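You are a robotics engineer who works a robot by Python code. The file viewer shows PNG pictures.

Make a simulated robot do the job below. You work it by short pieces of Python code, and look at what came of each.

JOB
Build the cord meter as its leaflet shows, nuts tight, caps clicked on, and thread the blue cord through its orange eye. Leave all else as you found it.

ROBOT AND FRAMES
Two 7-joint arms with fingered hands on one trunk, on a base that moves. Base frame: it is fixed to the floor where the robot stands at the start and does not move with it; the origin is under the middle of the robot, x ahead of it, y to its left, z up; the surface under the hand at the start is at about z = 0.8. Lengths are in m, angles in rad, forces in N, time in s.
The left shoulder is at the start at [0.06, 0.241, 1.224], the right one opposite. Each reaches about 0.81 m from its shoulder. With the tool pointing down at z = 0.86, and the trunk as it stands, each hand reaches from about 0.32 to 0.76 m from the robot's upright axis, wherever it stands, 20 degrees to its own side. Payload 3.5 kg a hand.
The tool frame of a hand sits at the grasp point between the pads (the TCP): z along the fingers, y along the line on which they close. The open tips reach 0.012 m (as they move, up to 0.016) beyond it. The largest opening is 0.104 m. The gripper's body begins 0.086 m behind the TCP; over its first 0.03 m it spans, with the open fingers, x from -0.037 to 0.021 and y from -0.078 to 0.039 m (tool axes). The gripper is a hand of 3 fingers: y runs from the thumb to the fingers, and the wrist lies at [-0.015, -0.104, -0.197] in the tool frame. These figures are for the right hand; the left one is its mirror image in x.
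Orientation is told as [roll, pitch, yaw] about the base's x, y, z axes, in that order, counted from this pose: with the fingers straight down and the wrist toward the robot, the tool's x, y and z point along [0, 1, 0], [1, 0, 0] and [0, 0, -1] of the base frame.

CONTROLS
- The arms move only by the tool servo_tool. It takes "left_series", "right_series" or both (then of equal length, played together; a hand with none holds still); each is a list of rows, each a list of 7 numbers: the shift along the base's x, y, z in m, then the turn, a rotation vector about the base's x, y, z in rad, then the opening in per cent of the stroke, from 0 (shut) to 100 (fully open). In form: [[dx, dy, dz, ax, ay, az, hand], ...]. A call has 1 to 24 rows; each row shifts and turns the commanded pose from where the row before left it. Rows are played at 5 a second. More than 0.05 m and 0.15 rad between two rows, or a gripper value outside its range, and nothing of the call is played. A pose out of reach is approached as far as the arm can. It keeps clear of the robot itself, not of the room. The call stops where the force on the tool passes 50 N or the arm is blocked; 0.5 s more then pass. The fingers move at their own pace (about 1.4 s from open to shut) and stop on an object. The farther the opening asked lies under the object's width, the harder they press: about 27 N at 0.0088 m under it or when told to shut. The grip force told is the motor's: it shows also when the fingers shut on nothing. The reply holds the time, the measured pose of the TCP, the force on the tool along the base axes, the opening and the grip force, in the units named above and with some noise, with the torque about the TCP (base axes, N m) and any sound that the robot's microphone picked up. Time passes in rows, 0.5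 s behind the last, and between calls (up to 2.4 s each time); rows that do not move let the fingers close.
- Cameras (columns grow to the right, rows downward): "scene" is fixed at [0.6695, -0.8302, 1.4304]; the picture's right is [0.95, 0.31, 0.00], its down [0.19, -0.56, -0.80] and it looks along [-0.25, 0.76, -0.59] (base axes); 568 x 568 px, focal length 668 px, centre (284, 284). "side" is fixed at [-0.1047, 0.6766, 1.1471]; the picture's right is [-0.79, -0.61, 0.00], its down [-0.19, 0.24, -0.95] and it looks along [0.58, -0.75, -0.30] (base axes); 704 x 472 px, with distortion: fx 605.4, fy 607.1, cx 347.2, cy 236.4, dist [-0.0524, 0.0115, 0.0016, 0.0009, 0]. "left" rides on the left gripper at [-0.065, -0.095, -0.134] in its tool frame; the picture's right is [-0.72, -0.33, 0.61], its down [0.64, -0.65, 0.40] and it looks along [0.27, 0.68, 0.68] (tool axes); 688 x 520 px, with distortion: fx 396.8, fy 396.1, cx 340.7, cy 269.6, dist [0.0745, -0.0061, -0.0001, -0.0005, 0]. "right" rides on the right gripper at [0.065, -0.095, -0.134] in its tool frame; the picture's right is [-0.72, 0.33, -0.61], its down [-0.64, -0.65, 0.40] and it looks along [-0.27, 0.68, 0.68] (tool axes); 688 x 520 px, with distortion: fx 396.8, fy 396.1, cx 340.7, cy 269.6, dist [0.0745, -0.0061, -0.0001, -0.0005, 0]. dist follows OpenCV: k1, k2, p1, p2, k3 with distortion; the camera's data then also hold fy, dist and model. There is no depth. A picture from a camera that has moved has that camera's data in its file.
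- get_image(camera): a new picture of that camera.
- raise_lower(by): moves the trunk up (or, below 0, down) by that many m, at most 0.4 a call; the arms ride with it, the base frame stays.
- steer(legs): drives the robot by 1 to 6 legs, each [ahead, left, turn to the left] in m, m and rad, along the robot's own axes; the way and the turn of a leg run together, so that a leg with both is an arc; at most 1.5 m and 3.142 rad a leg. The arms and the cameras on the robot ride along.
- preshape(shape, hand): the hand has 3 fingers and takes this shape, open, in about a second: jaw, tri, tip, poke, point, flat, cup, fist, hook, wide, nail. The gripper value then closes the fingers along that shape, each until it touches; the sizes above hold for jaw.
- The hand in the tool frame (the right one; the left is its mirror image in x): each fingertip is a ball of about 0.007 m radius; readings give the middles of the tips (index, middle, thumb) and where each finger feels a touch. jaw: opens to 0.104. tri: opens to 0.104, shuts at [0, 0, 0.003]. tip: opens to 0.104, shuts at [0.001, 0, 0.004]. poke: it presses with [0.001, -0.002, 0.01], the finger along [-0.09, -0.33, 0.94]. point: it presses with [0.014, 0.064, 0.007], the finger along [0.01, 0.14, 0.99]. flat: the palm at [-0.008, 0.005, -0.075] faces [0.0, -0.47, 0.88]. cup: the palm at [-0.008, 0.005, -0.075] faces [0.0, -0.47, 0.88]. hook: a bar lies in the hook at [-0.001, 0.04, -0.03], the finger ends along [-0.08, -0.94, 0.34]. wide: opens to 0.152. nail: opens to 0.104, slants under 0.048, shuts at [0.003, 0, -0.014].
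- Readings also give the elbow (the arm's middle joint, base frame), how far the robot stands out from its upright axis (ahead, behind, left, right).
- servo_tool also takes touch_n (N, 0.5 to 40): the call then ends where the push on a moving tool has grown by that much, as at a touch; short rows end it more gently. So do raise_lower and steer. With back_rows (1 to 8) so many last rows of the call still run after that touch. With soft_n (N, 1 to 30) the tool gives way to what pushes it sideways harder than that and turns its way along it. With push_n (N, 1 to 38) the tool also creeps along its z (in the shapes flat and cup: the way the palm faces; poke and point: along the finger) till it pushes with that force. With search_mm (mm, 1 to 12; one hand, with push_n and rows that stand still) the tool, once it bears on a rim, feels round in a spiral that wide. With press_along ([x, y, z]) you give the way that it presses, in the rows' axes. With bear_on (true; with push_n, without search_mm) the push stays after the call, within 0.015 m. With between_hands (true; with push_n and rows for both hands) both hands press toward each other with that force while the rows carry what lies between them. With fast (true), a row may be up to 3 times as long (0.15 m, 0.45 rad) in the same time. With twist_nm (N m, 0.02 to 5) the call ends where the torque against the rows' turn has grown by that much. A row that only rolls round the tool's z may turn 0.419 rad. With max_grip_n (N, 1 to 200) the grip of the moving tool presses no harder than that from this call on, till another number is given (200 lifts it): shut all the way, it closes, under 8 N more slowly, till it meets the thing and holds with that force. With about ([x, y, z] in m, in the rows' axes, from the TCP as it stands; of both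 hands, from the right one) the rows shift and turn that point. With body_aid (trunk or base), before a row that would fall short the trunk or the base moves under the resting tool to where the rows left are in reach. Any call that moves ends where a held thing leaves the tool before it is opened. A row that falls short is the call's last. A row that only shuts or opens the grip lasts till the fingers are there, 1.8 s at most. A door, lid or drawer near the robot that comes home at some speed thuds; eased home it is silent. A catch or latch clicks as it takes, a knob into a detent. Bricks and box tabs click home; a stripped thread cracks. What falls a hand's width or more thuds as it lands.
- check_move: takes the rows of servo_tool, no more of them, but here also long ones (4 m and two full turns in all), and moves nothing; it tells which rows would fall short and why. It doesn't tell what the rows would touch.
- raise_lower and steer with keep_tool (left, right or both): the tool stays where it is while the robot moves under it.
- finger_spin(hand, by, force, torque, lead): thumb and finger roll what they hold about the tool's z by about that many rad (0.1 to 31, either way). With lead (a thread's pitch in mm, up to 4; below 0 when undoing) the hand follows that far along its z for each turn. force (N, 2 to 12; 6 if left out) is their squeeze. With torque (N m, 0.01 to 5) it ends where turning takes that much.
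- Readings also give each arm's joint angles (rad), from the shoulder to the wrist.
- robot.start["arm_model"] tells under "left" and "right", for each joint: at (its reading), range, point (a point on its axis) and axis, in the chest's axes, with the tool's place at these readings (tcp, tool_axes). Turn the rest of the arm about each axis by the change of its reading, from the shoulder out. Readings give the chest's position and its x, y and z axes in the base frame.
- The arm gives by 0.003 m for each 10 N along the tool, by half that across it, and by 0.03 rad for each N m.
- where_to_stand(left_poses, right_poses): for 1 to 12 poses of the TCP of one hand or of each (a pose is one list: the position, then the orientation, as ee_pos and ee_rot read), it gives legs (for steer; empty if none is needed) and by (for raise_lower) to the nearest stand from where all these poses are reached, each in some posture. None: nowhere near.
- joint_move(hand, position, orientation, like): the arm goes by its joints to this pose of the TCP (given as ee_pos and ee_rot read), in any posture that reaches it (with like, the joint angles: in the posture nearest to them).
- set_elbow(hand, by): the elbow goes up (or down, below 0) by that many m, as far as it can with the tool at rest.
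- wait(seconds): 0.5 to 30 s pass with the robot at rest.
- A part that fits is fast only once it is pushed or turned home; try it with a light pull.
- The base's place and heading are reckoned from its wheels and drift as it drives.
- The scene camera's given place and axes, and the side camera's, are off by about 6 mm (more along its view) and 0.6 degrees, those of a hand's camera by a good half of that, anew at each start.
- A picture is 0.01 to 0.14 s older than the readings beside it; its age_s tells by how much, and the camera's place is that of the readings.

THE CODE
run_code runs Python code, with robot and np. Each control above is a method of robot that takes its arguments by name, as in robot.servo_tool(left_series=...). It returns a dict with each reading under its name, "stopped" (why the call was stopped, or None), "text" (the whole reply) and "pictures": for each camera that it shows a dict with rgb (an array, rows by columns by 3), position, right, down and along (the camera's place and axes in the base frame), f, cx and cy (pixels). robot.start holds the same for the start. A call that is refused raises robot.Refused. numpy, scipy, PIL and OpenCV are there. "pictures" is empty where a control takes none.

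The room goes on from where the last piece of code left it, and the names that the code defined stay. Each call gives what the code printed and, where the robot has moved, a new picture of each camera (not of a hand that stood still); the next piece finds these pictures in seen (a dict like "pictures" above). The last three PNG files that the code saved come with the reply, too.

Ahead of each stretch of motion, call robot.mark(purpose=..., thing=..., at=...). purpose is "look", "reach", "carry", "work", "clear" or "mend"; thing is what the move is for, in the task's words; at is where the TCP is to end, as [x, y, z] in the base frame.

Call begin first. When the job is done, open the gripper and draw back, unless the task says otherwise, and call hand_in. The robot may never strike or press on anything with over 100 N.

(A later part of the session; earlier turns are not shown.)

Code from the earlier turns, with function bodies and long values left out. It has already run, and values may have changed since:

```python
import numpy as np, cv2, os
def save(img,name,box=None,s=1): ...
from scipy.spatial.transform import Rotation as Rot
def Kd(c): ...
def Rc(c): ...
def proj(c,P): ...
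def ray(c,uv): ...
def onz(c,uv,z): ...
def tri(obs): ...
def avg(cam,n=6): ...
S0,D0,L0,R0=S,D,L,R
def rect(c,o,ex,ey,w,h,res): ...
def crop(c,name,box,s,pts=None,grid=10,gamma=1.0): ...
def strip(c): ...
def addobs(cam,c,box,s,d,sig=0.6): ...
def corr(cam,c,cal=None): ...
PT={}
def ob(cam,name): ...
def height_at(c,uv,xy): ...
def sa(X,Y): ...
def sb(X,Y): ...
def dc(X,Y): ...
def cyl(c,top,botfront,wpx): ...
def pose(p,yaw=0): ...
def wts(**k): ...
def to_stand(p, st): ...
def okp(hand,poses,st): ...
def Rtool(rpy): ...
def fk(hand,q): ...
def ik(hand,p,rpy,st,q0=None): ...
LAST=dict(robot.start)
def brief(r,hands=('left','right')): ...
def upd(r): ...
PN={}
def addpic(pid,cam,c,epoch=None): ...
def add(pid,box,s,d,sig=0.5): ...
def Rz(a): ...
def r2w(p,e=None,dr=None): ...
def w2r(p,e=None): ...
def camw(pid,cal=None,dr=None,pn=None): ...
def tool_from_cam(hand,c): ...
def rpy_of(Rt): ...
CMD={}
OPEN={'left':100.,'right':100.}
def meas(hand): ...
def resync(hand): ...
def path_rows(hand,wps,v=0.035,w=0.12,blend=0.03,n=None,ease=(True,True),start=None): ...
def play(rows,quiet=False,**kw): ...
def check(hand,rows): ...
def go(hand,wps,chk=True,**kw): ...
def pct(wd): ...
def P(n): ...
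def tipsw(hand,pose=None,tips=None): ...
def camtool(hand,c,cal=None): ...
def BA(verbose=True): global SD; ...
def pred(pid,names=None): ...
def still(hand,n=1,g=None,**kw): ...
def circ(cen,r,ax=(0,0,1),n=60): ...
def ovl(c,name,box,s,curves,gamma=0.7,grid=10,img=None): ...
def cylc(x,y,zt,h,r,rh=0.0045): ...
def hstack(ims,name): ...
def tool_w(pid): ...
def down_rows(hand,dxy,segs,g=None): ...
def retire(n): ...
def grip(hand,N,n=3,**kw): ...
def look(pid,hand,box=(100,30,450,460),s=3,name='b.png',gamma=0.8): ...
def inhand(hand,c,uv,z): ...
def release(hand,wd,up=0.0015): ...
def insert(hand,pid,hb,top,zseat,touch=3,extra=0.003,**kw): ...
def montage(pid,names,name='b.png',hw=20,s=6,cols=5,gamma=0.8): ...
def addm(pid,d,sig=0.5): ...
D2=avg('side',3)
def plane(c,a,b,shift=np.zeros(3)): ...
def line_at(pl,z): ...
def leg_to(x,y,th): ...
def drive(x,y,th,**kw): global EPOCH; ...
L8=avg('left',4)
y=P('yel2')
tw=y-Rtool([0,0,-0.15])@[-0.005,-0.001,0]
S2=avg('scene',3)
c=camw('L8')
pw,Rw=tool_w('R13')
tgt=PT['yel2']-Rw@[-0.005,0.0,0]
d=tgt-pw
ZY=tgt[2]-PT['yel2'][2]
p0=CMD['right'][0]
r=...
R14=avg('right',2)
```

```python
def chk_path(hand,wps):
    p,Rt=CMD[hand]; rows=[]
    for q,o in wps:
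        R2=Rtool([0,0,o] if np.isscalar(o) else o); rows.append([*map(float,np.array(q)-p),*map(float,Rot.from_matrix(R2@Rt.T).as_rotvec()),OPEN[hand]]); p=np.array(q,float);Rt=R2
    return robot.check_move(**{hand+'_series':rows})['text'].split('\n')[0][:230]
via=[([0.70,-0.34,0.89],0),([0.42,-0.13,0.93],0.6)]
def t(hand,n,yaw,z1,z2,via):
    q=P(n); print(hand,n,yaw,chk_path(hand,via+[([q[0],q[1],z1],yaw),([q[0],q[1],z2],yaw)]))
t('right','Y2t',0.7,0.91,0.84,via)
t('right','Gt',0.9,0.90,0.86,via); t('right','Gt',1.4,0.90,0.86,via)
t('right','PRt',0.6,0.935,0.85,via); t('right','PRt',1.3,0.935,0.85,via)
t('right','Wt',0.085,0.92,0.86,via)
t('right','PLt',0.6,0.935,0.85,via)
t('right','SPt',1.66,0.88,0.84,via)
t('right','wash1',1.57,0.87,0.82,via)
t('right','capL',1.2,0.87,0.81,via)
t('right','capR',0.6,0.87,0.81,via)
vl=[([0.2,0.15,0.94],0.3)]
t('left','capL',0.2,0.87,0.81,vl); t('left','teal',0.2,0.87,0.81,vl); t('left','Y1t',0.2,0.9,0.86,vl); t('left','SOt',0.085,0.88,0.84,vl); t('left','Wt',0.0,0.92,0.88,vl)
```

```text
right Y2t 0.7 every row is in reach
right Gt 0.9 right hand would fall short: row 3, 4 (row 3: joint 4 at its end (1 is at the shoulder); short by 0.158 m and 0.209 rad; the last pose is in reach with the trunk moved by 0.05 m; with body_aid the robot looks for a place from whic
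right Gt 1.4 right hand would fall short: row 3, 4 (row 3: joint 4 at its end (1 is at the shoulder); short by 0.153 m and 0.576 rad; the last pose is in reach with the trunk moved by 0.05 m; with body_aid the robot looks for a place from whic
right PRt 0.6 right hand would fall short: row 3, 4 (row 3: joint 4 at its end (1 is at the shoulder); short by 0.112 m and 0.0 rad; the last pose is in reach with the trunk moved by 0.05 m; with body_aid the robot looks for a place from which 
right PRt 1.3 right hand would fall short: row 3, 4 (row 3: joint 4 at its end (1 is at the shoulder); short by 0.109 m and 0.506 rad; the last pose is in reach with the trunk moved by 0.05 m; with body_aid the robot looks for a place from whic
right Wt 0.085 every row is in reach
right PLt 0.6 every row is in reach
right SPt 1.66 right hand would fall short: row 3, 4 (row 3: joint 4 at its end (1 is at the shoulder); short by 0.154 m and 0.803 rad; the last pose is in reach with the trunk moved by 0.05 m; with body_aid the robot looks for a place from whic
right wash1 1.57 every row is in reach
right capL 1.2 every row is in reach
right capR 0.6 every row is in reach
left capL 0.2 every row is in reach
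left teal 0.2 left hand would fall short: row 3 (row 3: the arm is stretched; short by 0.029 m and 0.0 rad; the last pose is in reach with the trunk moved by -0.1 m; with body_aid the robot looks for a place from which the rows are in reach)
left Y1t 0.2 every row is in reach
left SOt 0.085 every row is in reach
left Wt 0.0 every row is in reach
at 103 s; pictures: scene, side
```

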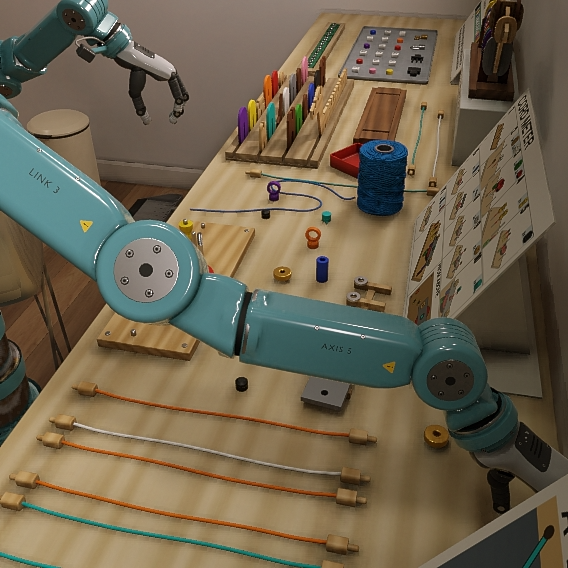

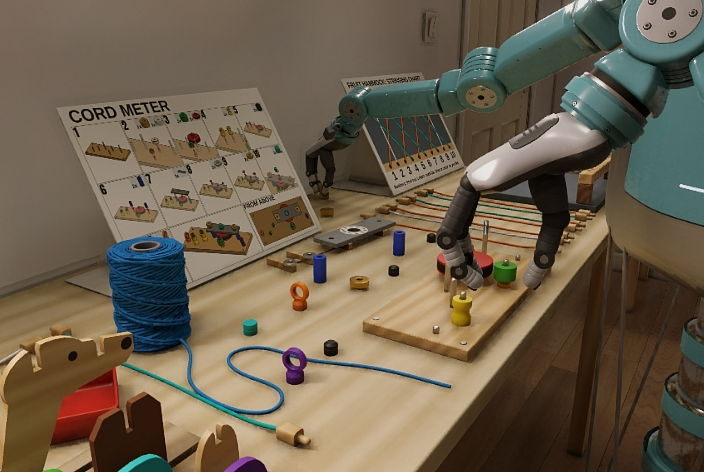

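```python
PT['purple']=np.array([0.2925,0.256,0.84]); PT['orange']=np.array([0.4145,0.113,0.84])
def wd(hand,p,yaw,st):
    sg=1 if hand=='left' else -1
    w=np.array(p)+Rtool([0,0,yaw])@[0.015*sg,-0.104,-0.197]
    s=Rz(st[2])@[0.06,0.24*sg,0]+[st[0],st[1],1.224+st[3]]
    rel=Rz(-st[2])@(w-[st[0],st[1],0]); return np.linalg.norm(w-s),rel
def xy(n,z): return [PT[n][0],PT[n][1],z]
tasks=[('right',[xy('Gt',.90),xy('Gt',.86)],(0.7,1.0,1.4)),('right',[xy('Y2t',.90),xy('Y2t',.84)],(0.7,)),('right',[xy('PRt',.935),xy('PRt',.85)],(0.1,0.5)),
('right',[xy('PLt',.935),xy('PLt',.85)],(0.1,0.5)),('right',[xy('Wt',.925),xy('Wt',.86)],(0.085,)),('right',[xy('wash1',.82)],(1.2,1.5)),('right',[xy('wash2',.82)],(1.2,1.5)),
('right',[xy('nutR',.815)],(-0.3,0,0.3)),('right',[xy('phC',.82)],(-0.03,)),('right',[xy('blueL',.835)],(0.3,0.7)),('left',[xy('capL',.81)],(0,.3)),('left',[xy('teal',.81)],(0,.3)),('left',[xy('orange',.83)],(0,.3)),('left',[xy('Wt',.92),xy('Wt',.885)],(-.7,-.3,0))]
def score(st,tasks=tasks,show=False):
    out=[]
    for h,ps,ys in tasks:
        best=-9
        for yw in ys:
            m=9
            for p in ps:
                d,rel=wd(h,p,yw,st); m=min(m,d-0.215,0.572-d)
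                if abs(rel[1])<0.19: m=min(m,rel[0]-0.2)
            best=max(best,m)
        out.append(best)
    return np.array(out) if show else min(out)
res=[]
for x in np.arange(-0.16,-0.03,0.015):
  for y in np.arange(-0.22,0.05,0.03):
    for th in np.arange(0,0.85,0.1):
      for dz in (0,0.03,0.06):
        res.append((score((x,y,th,dz)),x,y,th,dz))
res.sort(reverse=True)
for r_ in res[:8]: print(np.round(r_,3),score(r_[1:],show=True).round(3))
print([np.round(r_,3) for r_ in res if r_[4]==0][:4])
```

```text
[ 0.021 -0.07  -0.22   0.5    0.   ] [0.048 0.08  0.028 0.086 0.06  0.021 0.047 0.036 0.121 0.082 0.151 0.053 0.081 0.136]
[ 0.018 -0.07  -0.22   0.6    0.03 ] [0.04  0.081 0.018 0.088 0.057 0.031 0.056 0.043 0.127 0.092 0.114 0.018 0.046 0.141]
[ 0.015 -0.055 -0.22   0.5    0.03 ] [0.04  0.067 0.015 0.072 0.047 0.019 0.045 0.037 0.117 0.078 0.146 0.052 0.081 0.124]
[ 0.015 -0.055 -0.22   0.5    0.   ] [0.04  0.067 0.015 0.072 0.047 0.032 0.058 0.049 0.132 0.091 0.163 0.065 0.094 0.121]
[ 0.015 -0.07  -0.19   0.4    0.   ] [0.046 0.065 0.023 0.071 0.049 0.015 0.04  0.022 0.114 0.081 0.175 0.084 0.107 0.118]
[ 0.014 -0.1   -0.19   0.5    0.   ] [0.041 0.092 0.014 0.098 0.072 0.015 0.038 0.015 0.112 0.084 0.137 0.036 0.057 0.15 ]
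[ 0.014 -0.085 -0.19   0.5    0.03 ] [0.05  0.079 0.022 0.084 0.059 0.014 0.038 0.017 0.109 0.081 0.133 0.036 0.059 0.136]
[ 0.014 -0.07  -0.19   0.5    0.03 ] [0.039 0.066 0.014 0.071 0.046 0.025 0.049 0.03  0.12  0.09  0.144 0.049 0.072 0.123]
[array([ 0.021, -0.07 , -0.22 ,  0.5  ,  0.   ]), array([ 0.015, -0.055, -0.22 ,  0.5  ,  0.   ]), array([ 0.015, -0.07 , -0.19 ,  0.4  ,  0.   ]), array([ 0.014, -0.1  , -0.19 ,  0.5  ,  0.   ])]
at 103 s; pictures: none, as the robot has not moved
```

```python
def emu(p,yaw,st):
    q=to_stand([*p,0,0,yaw],st); x0,y0,t0=LAST['robot x, y, heading']
    v=Rz(t0)@np.array(q[:3])+[x0,y0,0]; return v,q[5]+t0
def t2(hand,n,yaw,z1,z2,via,st):
    q=PT[n]; w=[emu(a,b,st) for a,b in via+[([q[0],q[1],z1],yaw),([q[0],q[1],z2],yaw)]]
    print(hand,n,yaw,chk_path(hand,w)[:150])
for st in ((-0.075,-0.215,0.5,0),):
    via=[([0.6,-0.34,0.9],0.1),([0.42,-0.15,0.93],0.6)]
    t2('right','Y2t',0.7,0.91,0.84,via,st)
    for y_ in (0.6,1.0,1.5): t2('right','Gt',y_,0.90,0.86,via,st)
    for y_ in (0.1,0.6,1.3): t2('right','PRt',y_,0.935,0.85,via,st)
    t2('right','Wt',0.085,0.925,0.86,via,st)
    for y_ in (0.1,0.6,1.3): t2('right','PLt',y_,0.935,0.85,via,st)
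    t2('right','SPt',1.66,0.88,0.84,via,st)
    t2('right','wash1',1.5,0.87,0.82,via,st)
    t2('right','nutR',0,0.87,0.815,via,st)
    t2('right','capR',0.6,0.87,0.81,via,st)
    vl=[([0.2,0.15,0.94],0.1)]
    t2('left','capL',0.0,0.87,0.81,vl,st); t2('left','teal',0.2,0.87,0.81,vl,st); t2('left','Y1t',0.0,0.9,0.86,vl,st); t2('left','SOt',0.085,0.88,0.84,vl,st); t2('left','Wt',-0.3,0.92,0.88,vl,st)
    t2('left','SPt',0.085,0.88,0.84,vl+[([0.3,-0.1,0.94],0)],st); t2('left','SPt',-1.48,0.88,0.84,vl+[([0.3,-0.1,0.94],-0.6)],st); t2('left','cordend',-1.4,0.88,0.81,vl,st)
```

```text
right Y2t 0.7 every row is in reach
right Gt 0.6 right hand would fall short: row 3, 4 (row 3: the arm would meet the robot's body; short by 0.019 m and 0.0 rad; the last pose is in reach with the tr
right Gt 1.0 right hand would fall short: row 3, 4 (row 3: the arm would meet the robot's body; short by 0.021 m and 0.035 rad; the last pose is in reach with the 
right Gt 1.5 every row is in reach
right PRt 0.1 every row is in reach
right PRt 0.6 right hand would fall short: row 3 (row 3: joint 4 at its end (1 is at the shoulder); short by 0.031 m and 0.0 rad; another posture of the arm reaches
right PRt 1.3 every row is in reach
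right Wt 0.085 every row is in reach
right PLt 0.1 every row is in reach
right PLt 0.6 every row is in reach
right PLt 1.3 every row is in reach
right SPt 1.66 every row is in reach
right wash1 1.5 every row is in reach
right nutR 0 every row is in reach
right capR 0.6 every row is in reach
left capL 0.0 every row is in reach
left teal 0.2 every row is in reach
left Y1t 0.0 every row is in reach
left SOt 0.085 every row is in reach
left Wt -0.3 every row is in reach
left SPt 0.085 left hand would fall short: row 3, 4 (row 3: the arm would meet the robot's body; short by 0.039 m and 0.017 rad; the last pose is in reach with the t
left SPt -1.48 every row is in reach
left cordend -1.4 every row is in reach
at 103 s; pictures: scene, side
```

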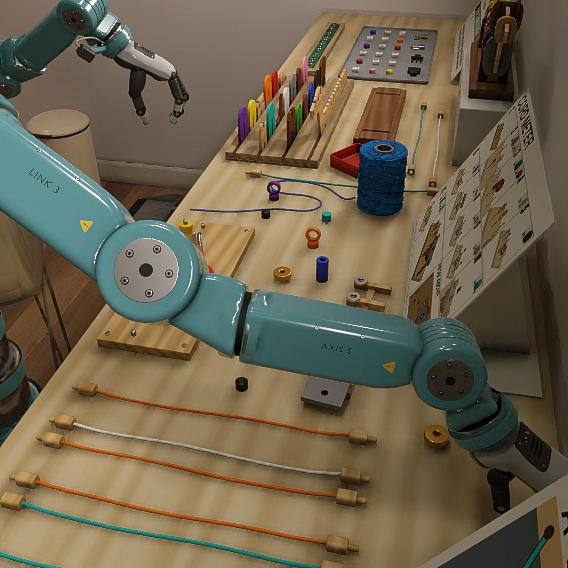

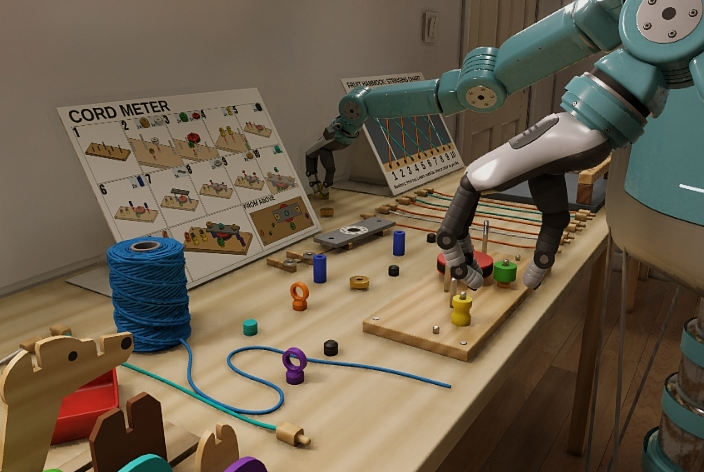

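```python
retire('yel2')
p0=CMD['right'][0]; tg=P('Y2t')-Rtool([0,0,0.7])@[-0.0065,-0.0015,0]
robot.mark(purpose='carry',thing='yellow roller to the second pin',at=[tg[0],tg[1],0.84])
r=go('right',[([p0[0]-0.01,p0[1],0.86],None,None),([0.68,-0.32,0.91],0.0,None),([0.30,0.0,0.925],0.65,None),([tg[0],tg[1],0.918],0.7,None),([tg[0],tg[1],0.895],0.7,None)],v=0.037,blend=0.025)
if r:
    print(r['right_fingertips'],r.get('right_touch'),r['right_elbow'],r['right_joint angles'])
    R15=avg('right',3); addpic('R15','right',R15)
    montage('R15',['Y2b','Y1t','PLt','PLb','SOt','scFL','scNL','capL','teal','nutL','blueL','cordend'])
    crop(R15,'a.png',(240,290,400,420),7,gamma=0.7)
```

```text
right t=108.1 cmd [0.2305 0.0239 0.895 ] cam [0.2316 0.0249 0.8951] ee [0.2313 0.0237 0.8924] rpy [ 0.    -0.003  0.696] F [1.2, -0.1, 0.0] T [-0.02, 0.01, 0.02] w 0.0127 gf 6.4
  >> right joints allow a turn about the tool's z of: [0.349, -4.538]
[[0.0059, 0.009, 0.0038], [-0.0105, 0.0137, 0.0032], [0.0012, -0.0156, 0.0031]] [[0.0013, 0.0071, 0.0039], [-0.0094, 0.0098, 0.0039], [-0.0016, -0.0111, 0.0032]] [0.2691, -0.2745, 0.9585] [0.543, 0.237, -1.009, 2.187, -0.098, -1.93, 1.079]
at 108 s; pictures: scene, right, side, b.png, a.png
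```

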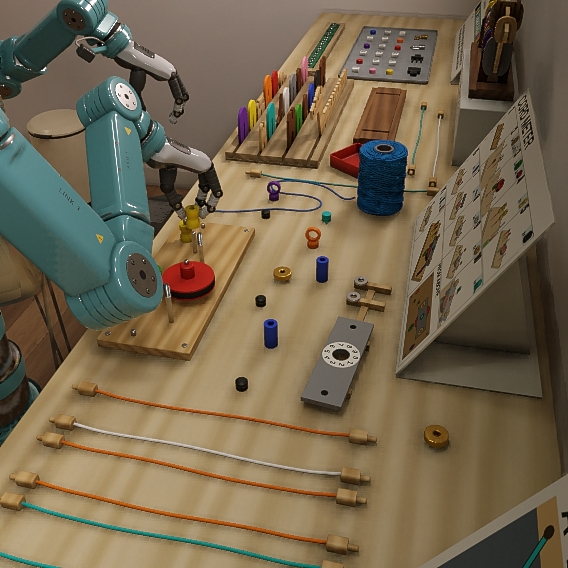

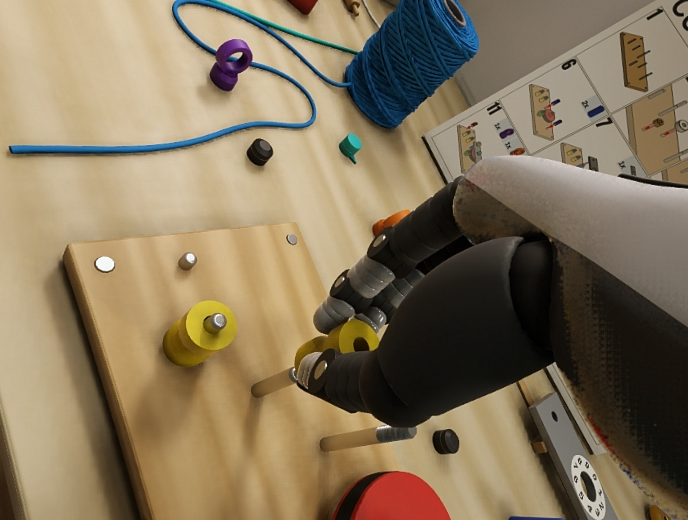

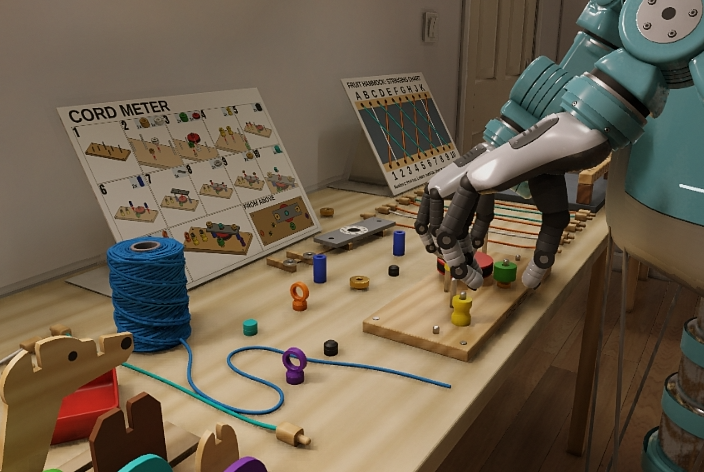

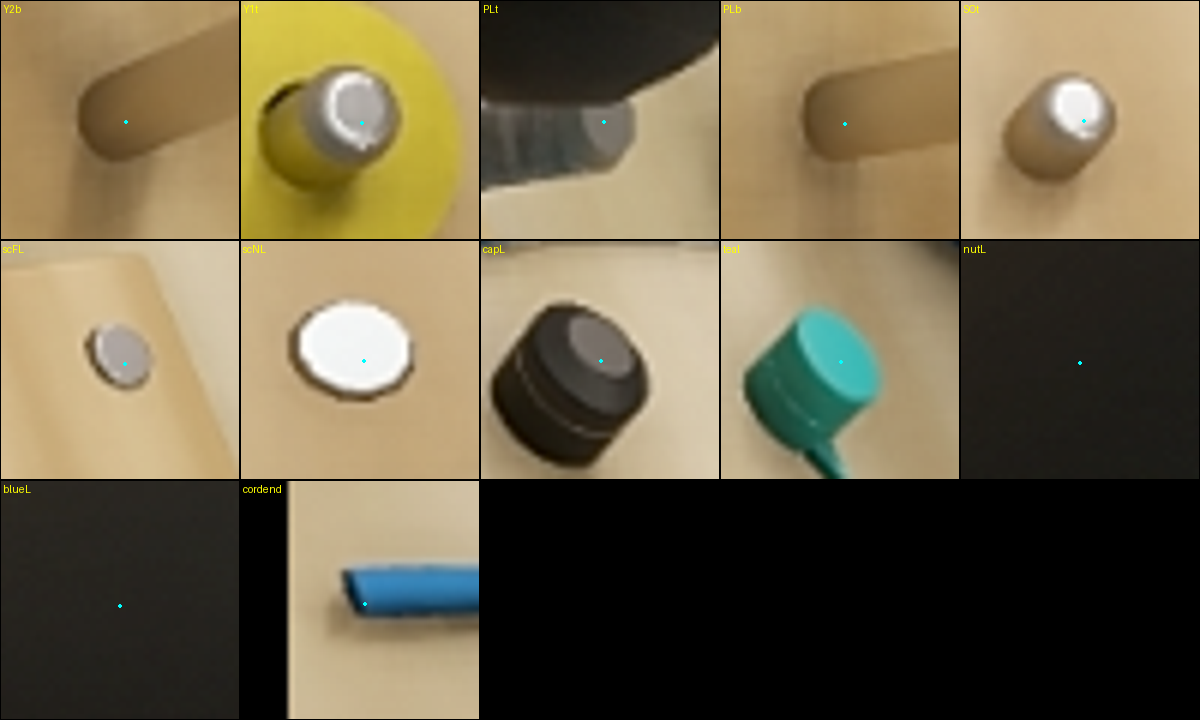

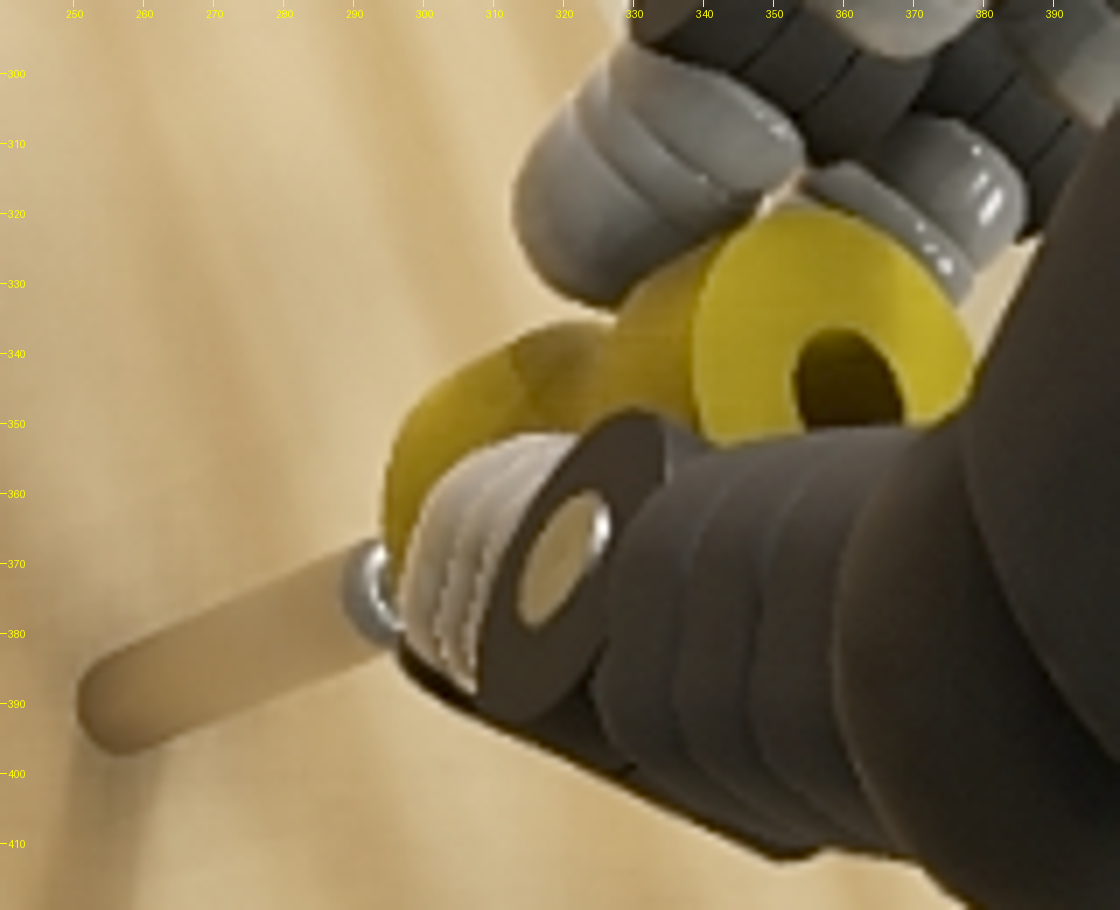

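```python
addm('R15',dict(Y2b=(116,116),Y1t=(355,107),PLt=(605,124),PLb=(836,116),SOt=(1077,106),scFL=(122,355),scNL=(354,347),capL=(600,347),teal=(838,355),cordend=(352,593)))
BA(False); pw,Rw=tool_w('R15'); print(PN['R15'],pw,rpy_of(Rw))
ht=inhand('right',R15,(360.0,346.8),ZY); print(ht)
ct=camtool('right',R15); x,y,z=ht
def ycur(x,y,z): return [circ([x,y,z],0.012),circ([x,y,z],0.004),circ([x,y,z+0.023],0.012),circ([x,y,z+0.032],0.012)]
h6=inhand('right',R14,(359.0,346.5),ZY); print(h6)
hstack([ovl(ct,None,(285,310,385,395),7,ycur(*ht)),ovl(camtool('right',R14),None,(285,310,385,395),7,ycur(*h6),gamma=0.5)],'a.png')
```

```text
[ 0.0005 -0.0003 -0.0009 -0.0005 -0.0002  0.0001] [0.232  0.0222 0.8943] [-0.     -0.0023  0.6957]
[-0.0058 -0.003  -0.0102]
[-0.0053 -0.0032 -0.0102]
at 108 s; pictures: a.png
```

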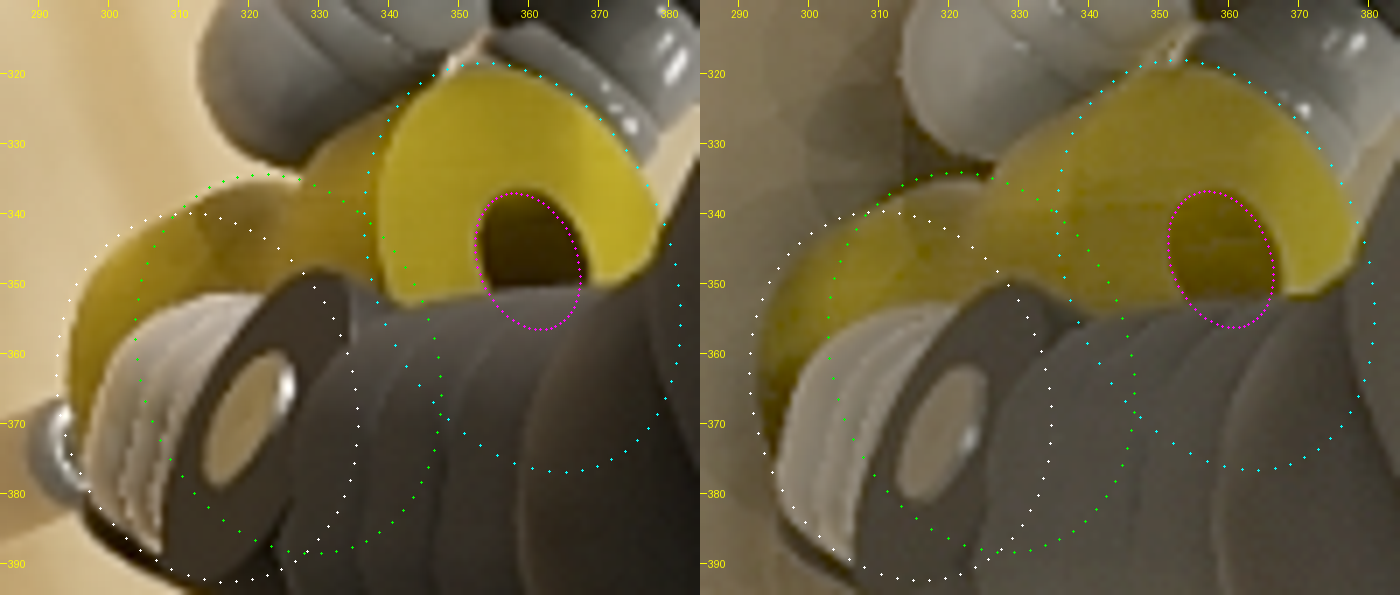

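```python
hb=np.array([-0.0061,-0.0027,ZY+0.032])
r=insert('right','R15',hb,PT['Y2t'],PT['Y2b'][2],touch=4); print(r['right_elbow'])
S2=avg('scene',3);D2=avg('side',3); hstack([crop(S2,None,(150,180,250,280),7,gamma=0.8),crop(D2,None,(400,240,520,340),6,gamma=0.8)],'a.png')
```

```text
shift [-0.0007  0.0001 -0.0156] seat 0.05455378180010184
19
right t=112.6 cmd [0.2297 0.024  0.8374] cam [0.2297 0.0237 0.8399] ee [0.2307 0.024  0.8394] rpy [-0.002 -0.002  0.697] F [-1.2, 1.1, 1.4] T [0.0, 0.01, 0.01] w 0.0136 gf 9.2
STOPPED: stopped in row 19 (right hand): the force on the tool changed by as much as was asked; the commanded pose now lies on the row's line, as far along as the tool got
  >> right joints allow a turn about the tool's z of: [0.524, -4.538] | stopped in row 19 (right hand): the force on the tool changed by as much as was asked; the commanded pose now lies on the row's line, as far along as the tool got
went down 0.05505804909820233 of 0.05455378180010184 [[0.0063, 0.0091, 0.0033], [-0.0107, 0.0132, 0.0031], [0.0012, -0.0156, 0.0031]] [[0.0014, 0.0062, 0.0025], [-0.0091, 0.0104, 0.0032], [-0.0012, -0.0109, 0.0028]]
[0.2647, -0.2996, 0.952]
at 113 s; pictures: scene, right, side, a.png
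```

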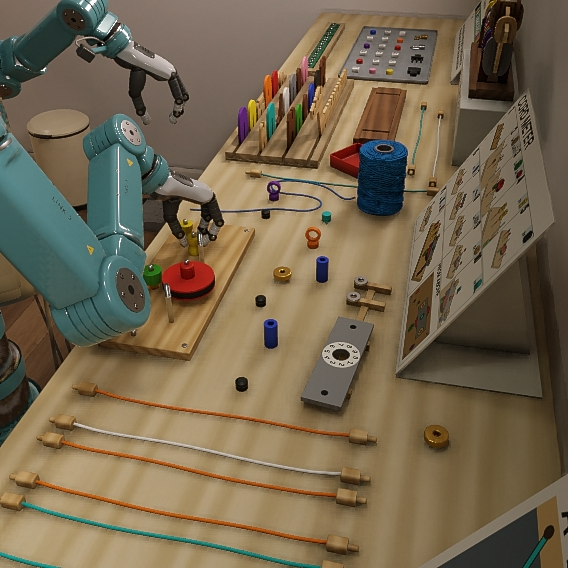

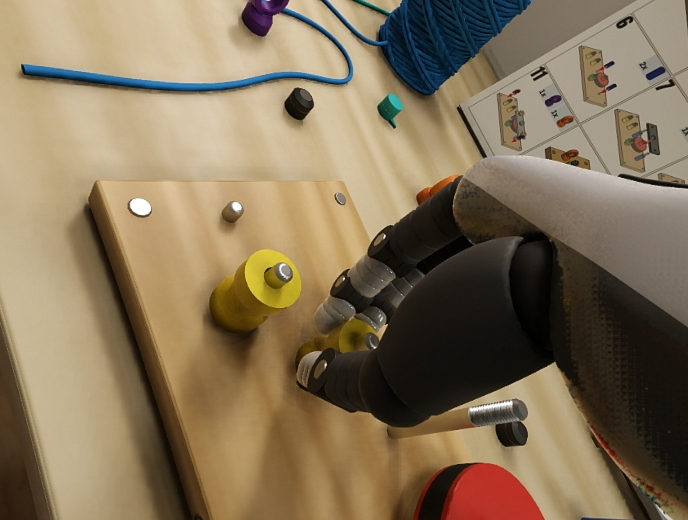

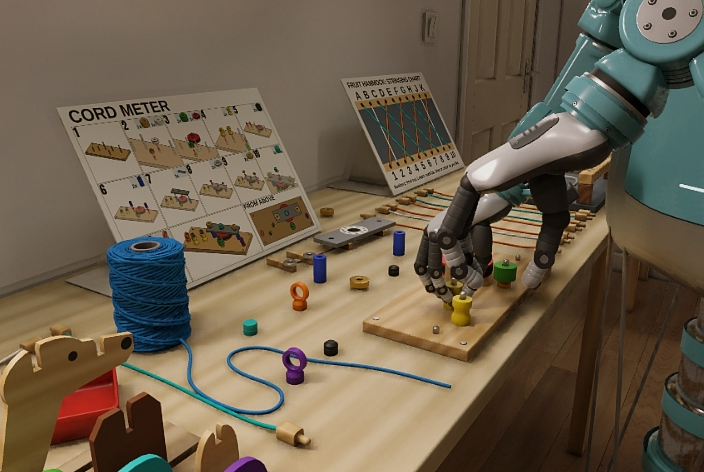

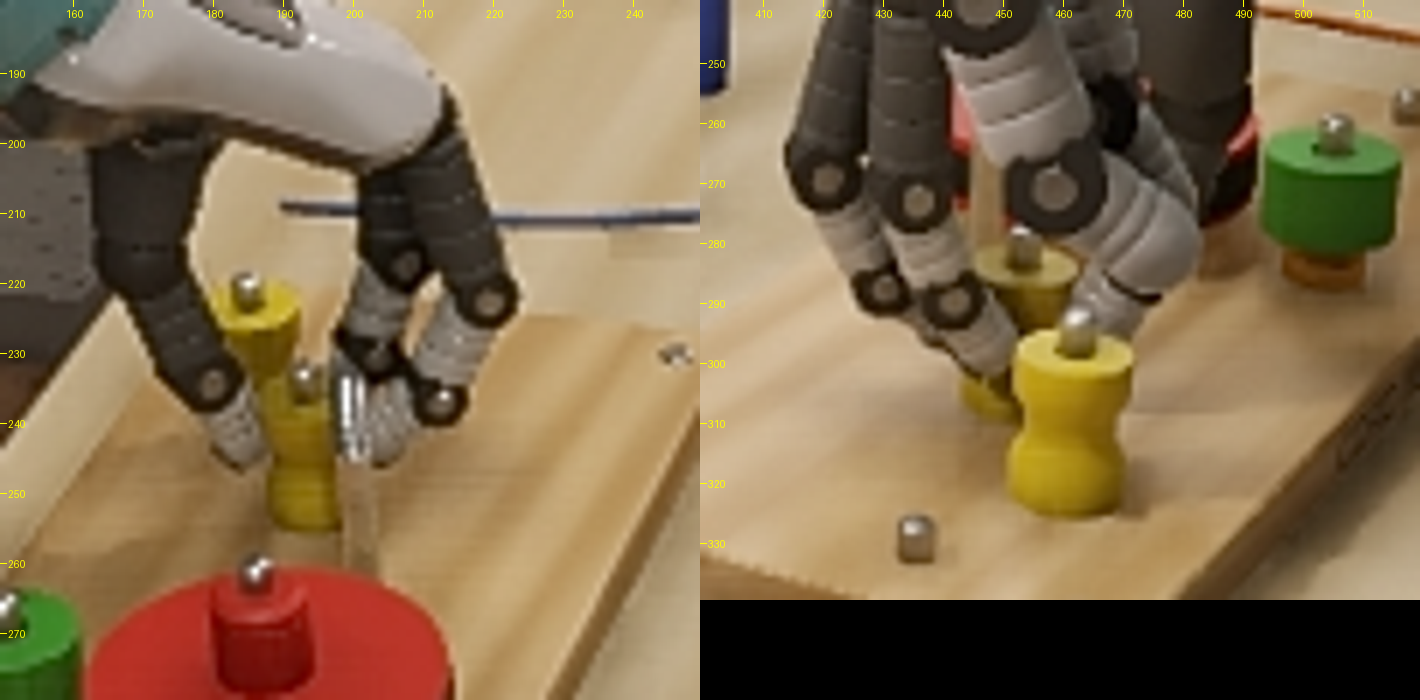

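```python
p0=CMD['right'][0]
robot.mark(purpose='clear',thing='yellow roller',at=[p0[0]+0.04,p0[1]+0.02,0.93])
release('right',0.033)
r=go('right',[([p0[0],p0[1],0.895],None,None),([p0[0]+0.05,p0[1]+0.03,0.93],0.9,pct(0.07))],v=0.03,blend=0.015)
robot.mark(purpose='reach',thing='black cap',at=[0.382,-0.064,0.815])
r=drive(-0.082,-0.215,0.5)
r=upd(robot.preshape(shape='tip',hand='right')); OPEN['right']=100.; print(r['right_fingertips'],r['right_width'])
R16=avg('right',3); addpic('R16','right',R16); L9=avg('left',3); addpic('L9','left',L9)
montage('R16',['nutL','blueL','capM','wash1','wash2','PLt','scFL','Y2t','blueR','teal'],name='a.png',hw=24,s=5)
montage('L9',['teal','capL','scFL','scNL','SOt','cordend','nutL','blueL','Y1t','Y2t'],name='b.png',hw=24,s=5)
```

```text
>> right joints allow a turn about the tool's z of: [0.524, -4.538]
released 0.0316 None
right t=116.1 cmd [0.2797 0.0537 0.93  ] cam [0.2798 0.0536 0.9302] ee [0.2792 0.0531 0.9296] rpy [0.  0.  0.9] F [-0.4, -0.3, -1.1] T [0.01, 0.0, 0.01] w 0.0698 gf 0.0
  >> right joints allow a turn about the tool's z of: [0.349, -4.014]
leg [-0.006950780963009468, 0.008097686491787263, -0.30600000000000005]
time: 117.6
left_ee_pos: [0.1994, 0.1517, 0.9599]
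left_ee_rot: [-0.005, -0.003, 0.198]
left_force: [-0.7, 0.5, 0.4]
left_torque: [0.06, -0.02, 0.02]
left_width: 0.0331
left_grip_force: 0.1
left_shape: jaw
left_fingertips: [[-0.0065, 0.0227, 0.0046], [0.011, 0.0244, 0.0032], [0.0009, -0.0234, 0.0032]]
left_joint angles: [0.543, 0.719, -0.501, 2.347, 0.627, -1.613, 0.595]
left_elbow: [-0.1322, 0.2467, 1.021]
right_ee_pos: [0.3352, -0.0651, 0.9303]
right_ee_rot: [0.0, -0.002, 0.592]
right_force: [0.0, -0.5, -0.1]
right_torque: [0.0, -0.03, 0.03]
right_width: 0.0702
right_grip_force: 0.1
right_shape: jaw
right_fingertips: [[0.006, 0.0417, 0.0044], [-0.0107, 0.0418, 0.004], [-0.0002, -0.0428, 0.0027]]
right_joint angles: [0.679, 0.302, -0.859, 2.131, 0.176, -1.801, 0.86]
right_elbow: [0.2689, -0.3771, 0.9831]
trunk travel left (down, up): [-0.321, 0.433]
robot x, y, heading: [-0.0843, -0.2181, 0.491]
stands out: [0.515, 0.24, 0.502, 0.378]
chest position: [-0.05, -0.196, 1.2265]
chest axes: [[0.8736, 0.4736, -0.1115], [-0.4766, 0.8791, 0.0], [0.0981, 0.0531, 0.9938]]
[[0.0, 0.0579, 0.0019], [-0.0089, -0.003, -0.0449], [-0.0006, -0.0589, 0.0014]] 0.0973
at 122 s; pictures: scene, right, left, side, a.png, b.png
```

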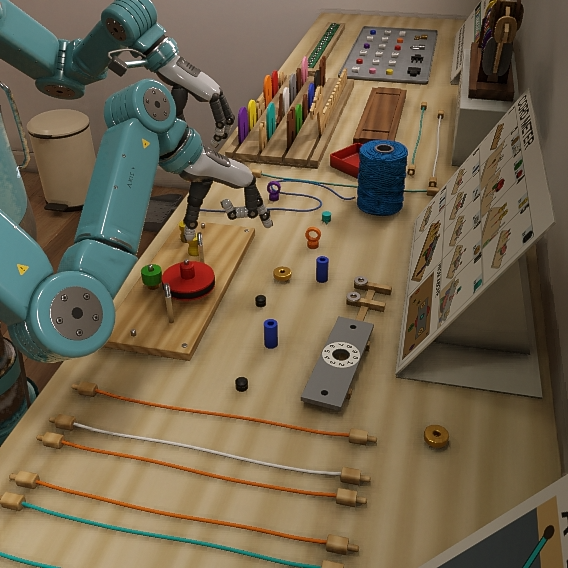

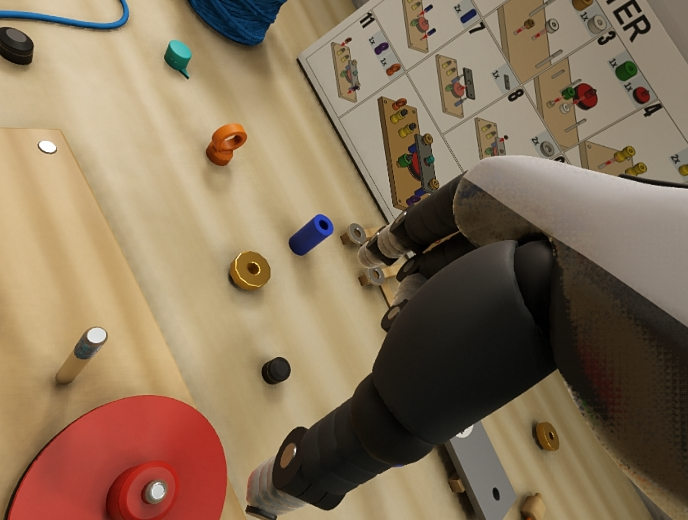

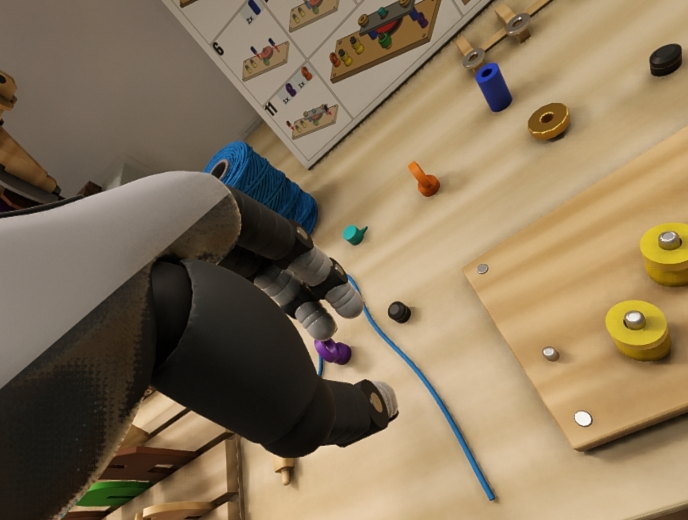

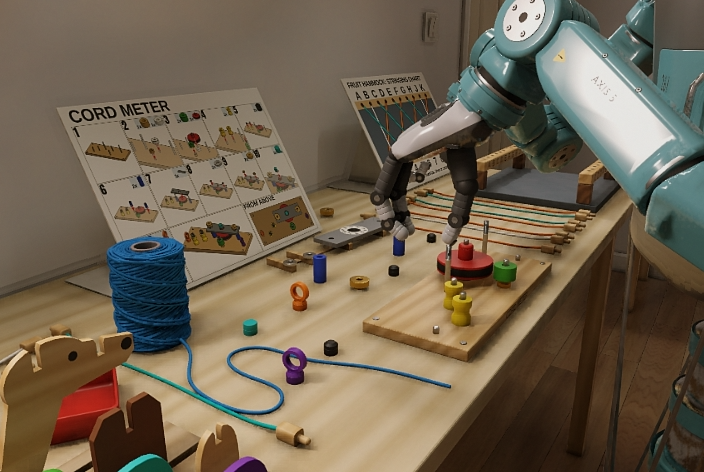

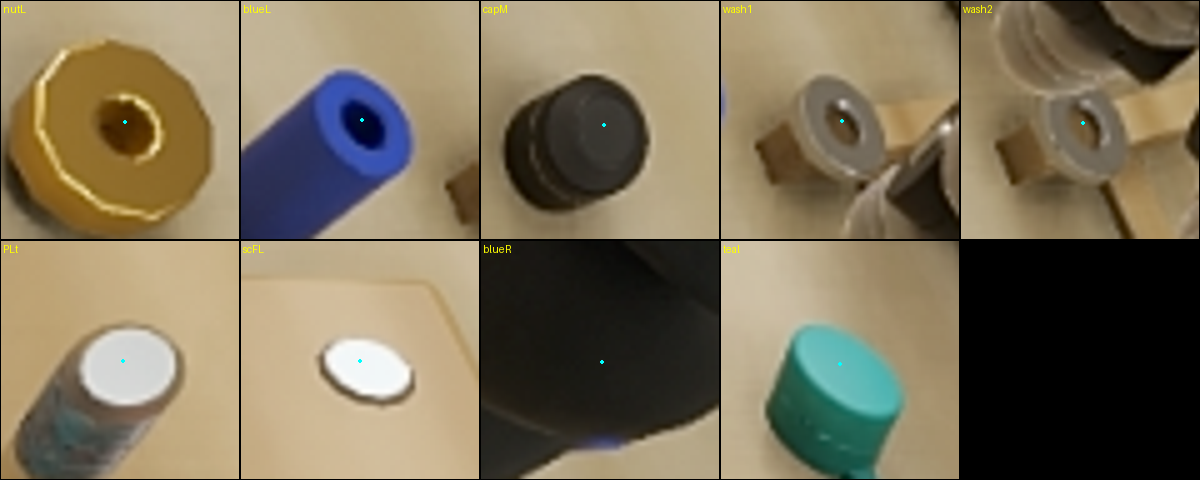

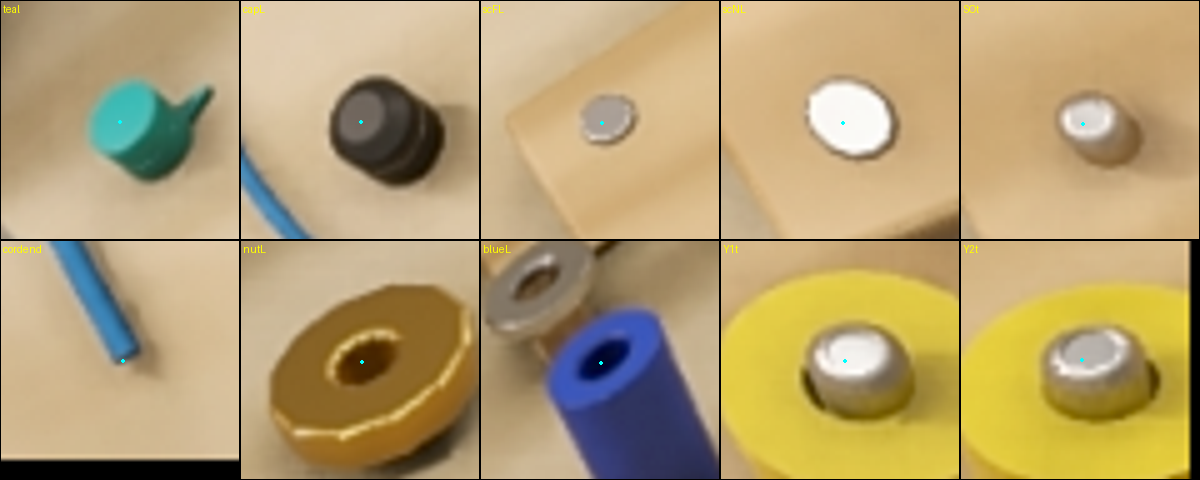

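```python
addm('R16',dict(nutL=(130,127),blueL=(365,123),capM=(604,125),wash1=(846,121),wash2=(1087,123),PLt=(129,366),scFL=(368,368),teal=(846,369)))
addm('L9',dict(teal=(124,116),capL=(364,117),scFL=(607,118),scNL=(850,116),SOt=(1087,116),cordend=(127,357),nutL=(364,359),blueL=(603,359),Y1t=(855,354),Y2t=(1092,352)))
BA(); m=P('capM'); print(m)
tw=m-Rtool([0,0,0.7])@[0.0005,0,0]
r=go('right',[([tw[0]-0.005,tw[1],0.88],0.7,pct(0.03)),([tw[0],tw[1],0.84],0.7,None)],v=0.02,blend=0.02); print(r['right_fingertips'])
R17=avg('right',3); addpic('R17','right',R17)
montage('R17',['capM','nutL','blueL','wash1','wash2','PLb','PLt','scFL'],hw=24,s=5)
crop(R17,'a.png',(250,250,420,430),7,proj(camtool('right',R17),r['right_fingertips']),gamma=0.6)
```

```text
left [-0.0013 -0.001   0.0011  0.0041 -0.0034  0.0002] +- [0.0005 0.0004 0.0009 0.0013 0.0014 0.0012]
right [-0.003   0.0036  0.0044  0.0031  0.0001  0.0036] +- [0.0004 0.0004 0.0008 0.0012 0.0012 0.001 ]
drift [-0.0007 -0.0016 -0.0006] +- [0.0011 0.0013 0.0015] rms 0.55 []
[ 0.3811 -0.0648  0.8161]
right t=126.0 cmd [ 0.3815 -0.0652  0.84  ] cam [ 0.38   -0.0643  0.8398] ee [ 0.3813 -0.0643  0.8402] rpy [0.002 0.003 0.696] F [-0.2, -0.3, 0.0] T [-0.01, 0.03, -0.02] w 0.0313 gf 0.0
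  >> right joints allow a turn about the tool's z of: [1.396, -2.967]
[[-0.0001, 0.0209, 0.0036], [-0.0083, -0.004, -0.0471], [0.0005, -0.0222, 0.0017]]
at 126 s; pictures: scene, right, side, b.png, a.png
```

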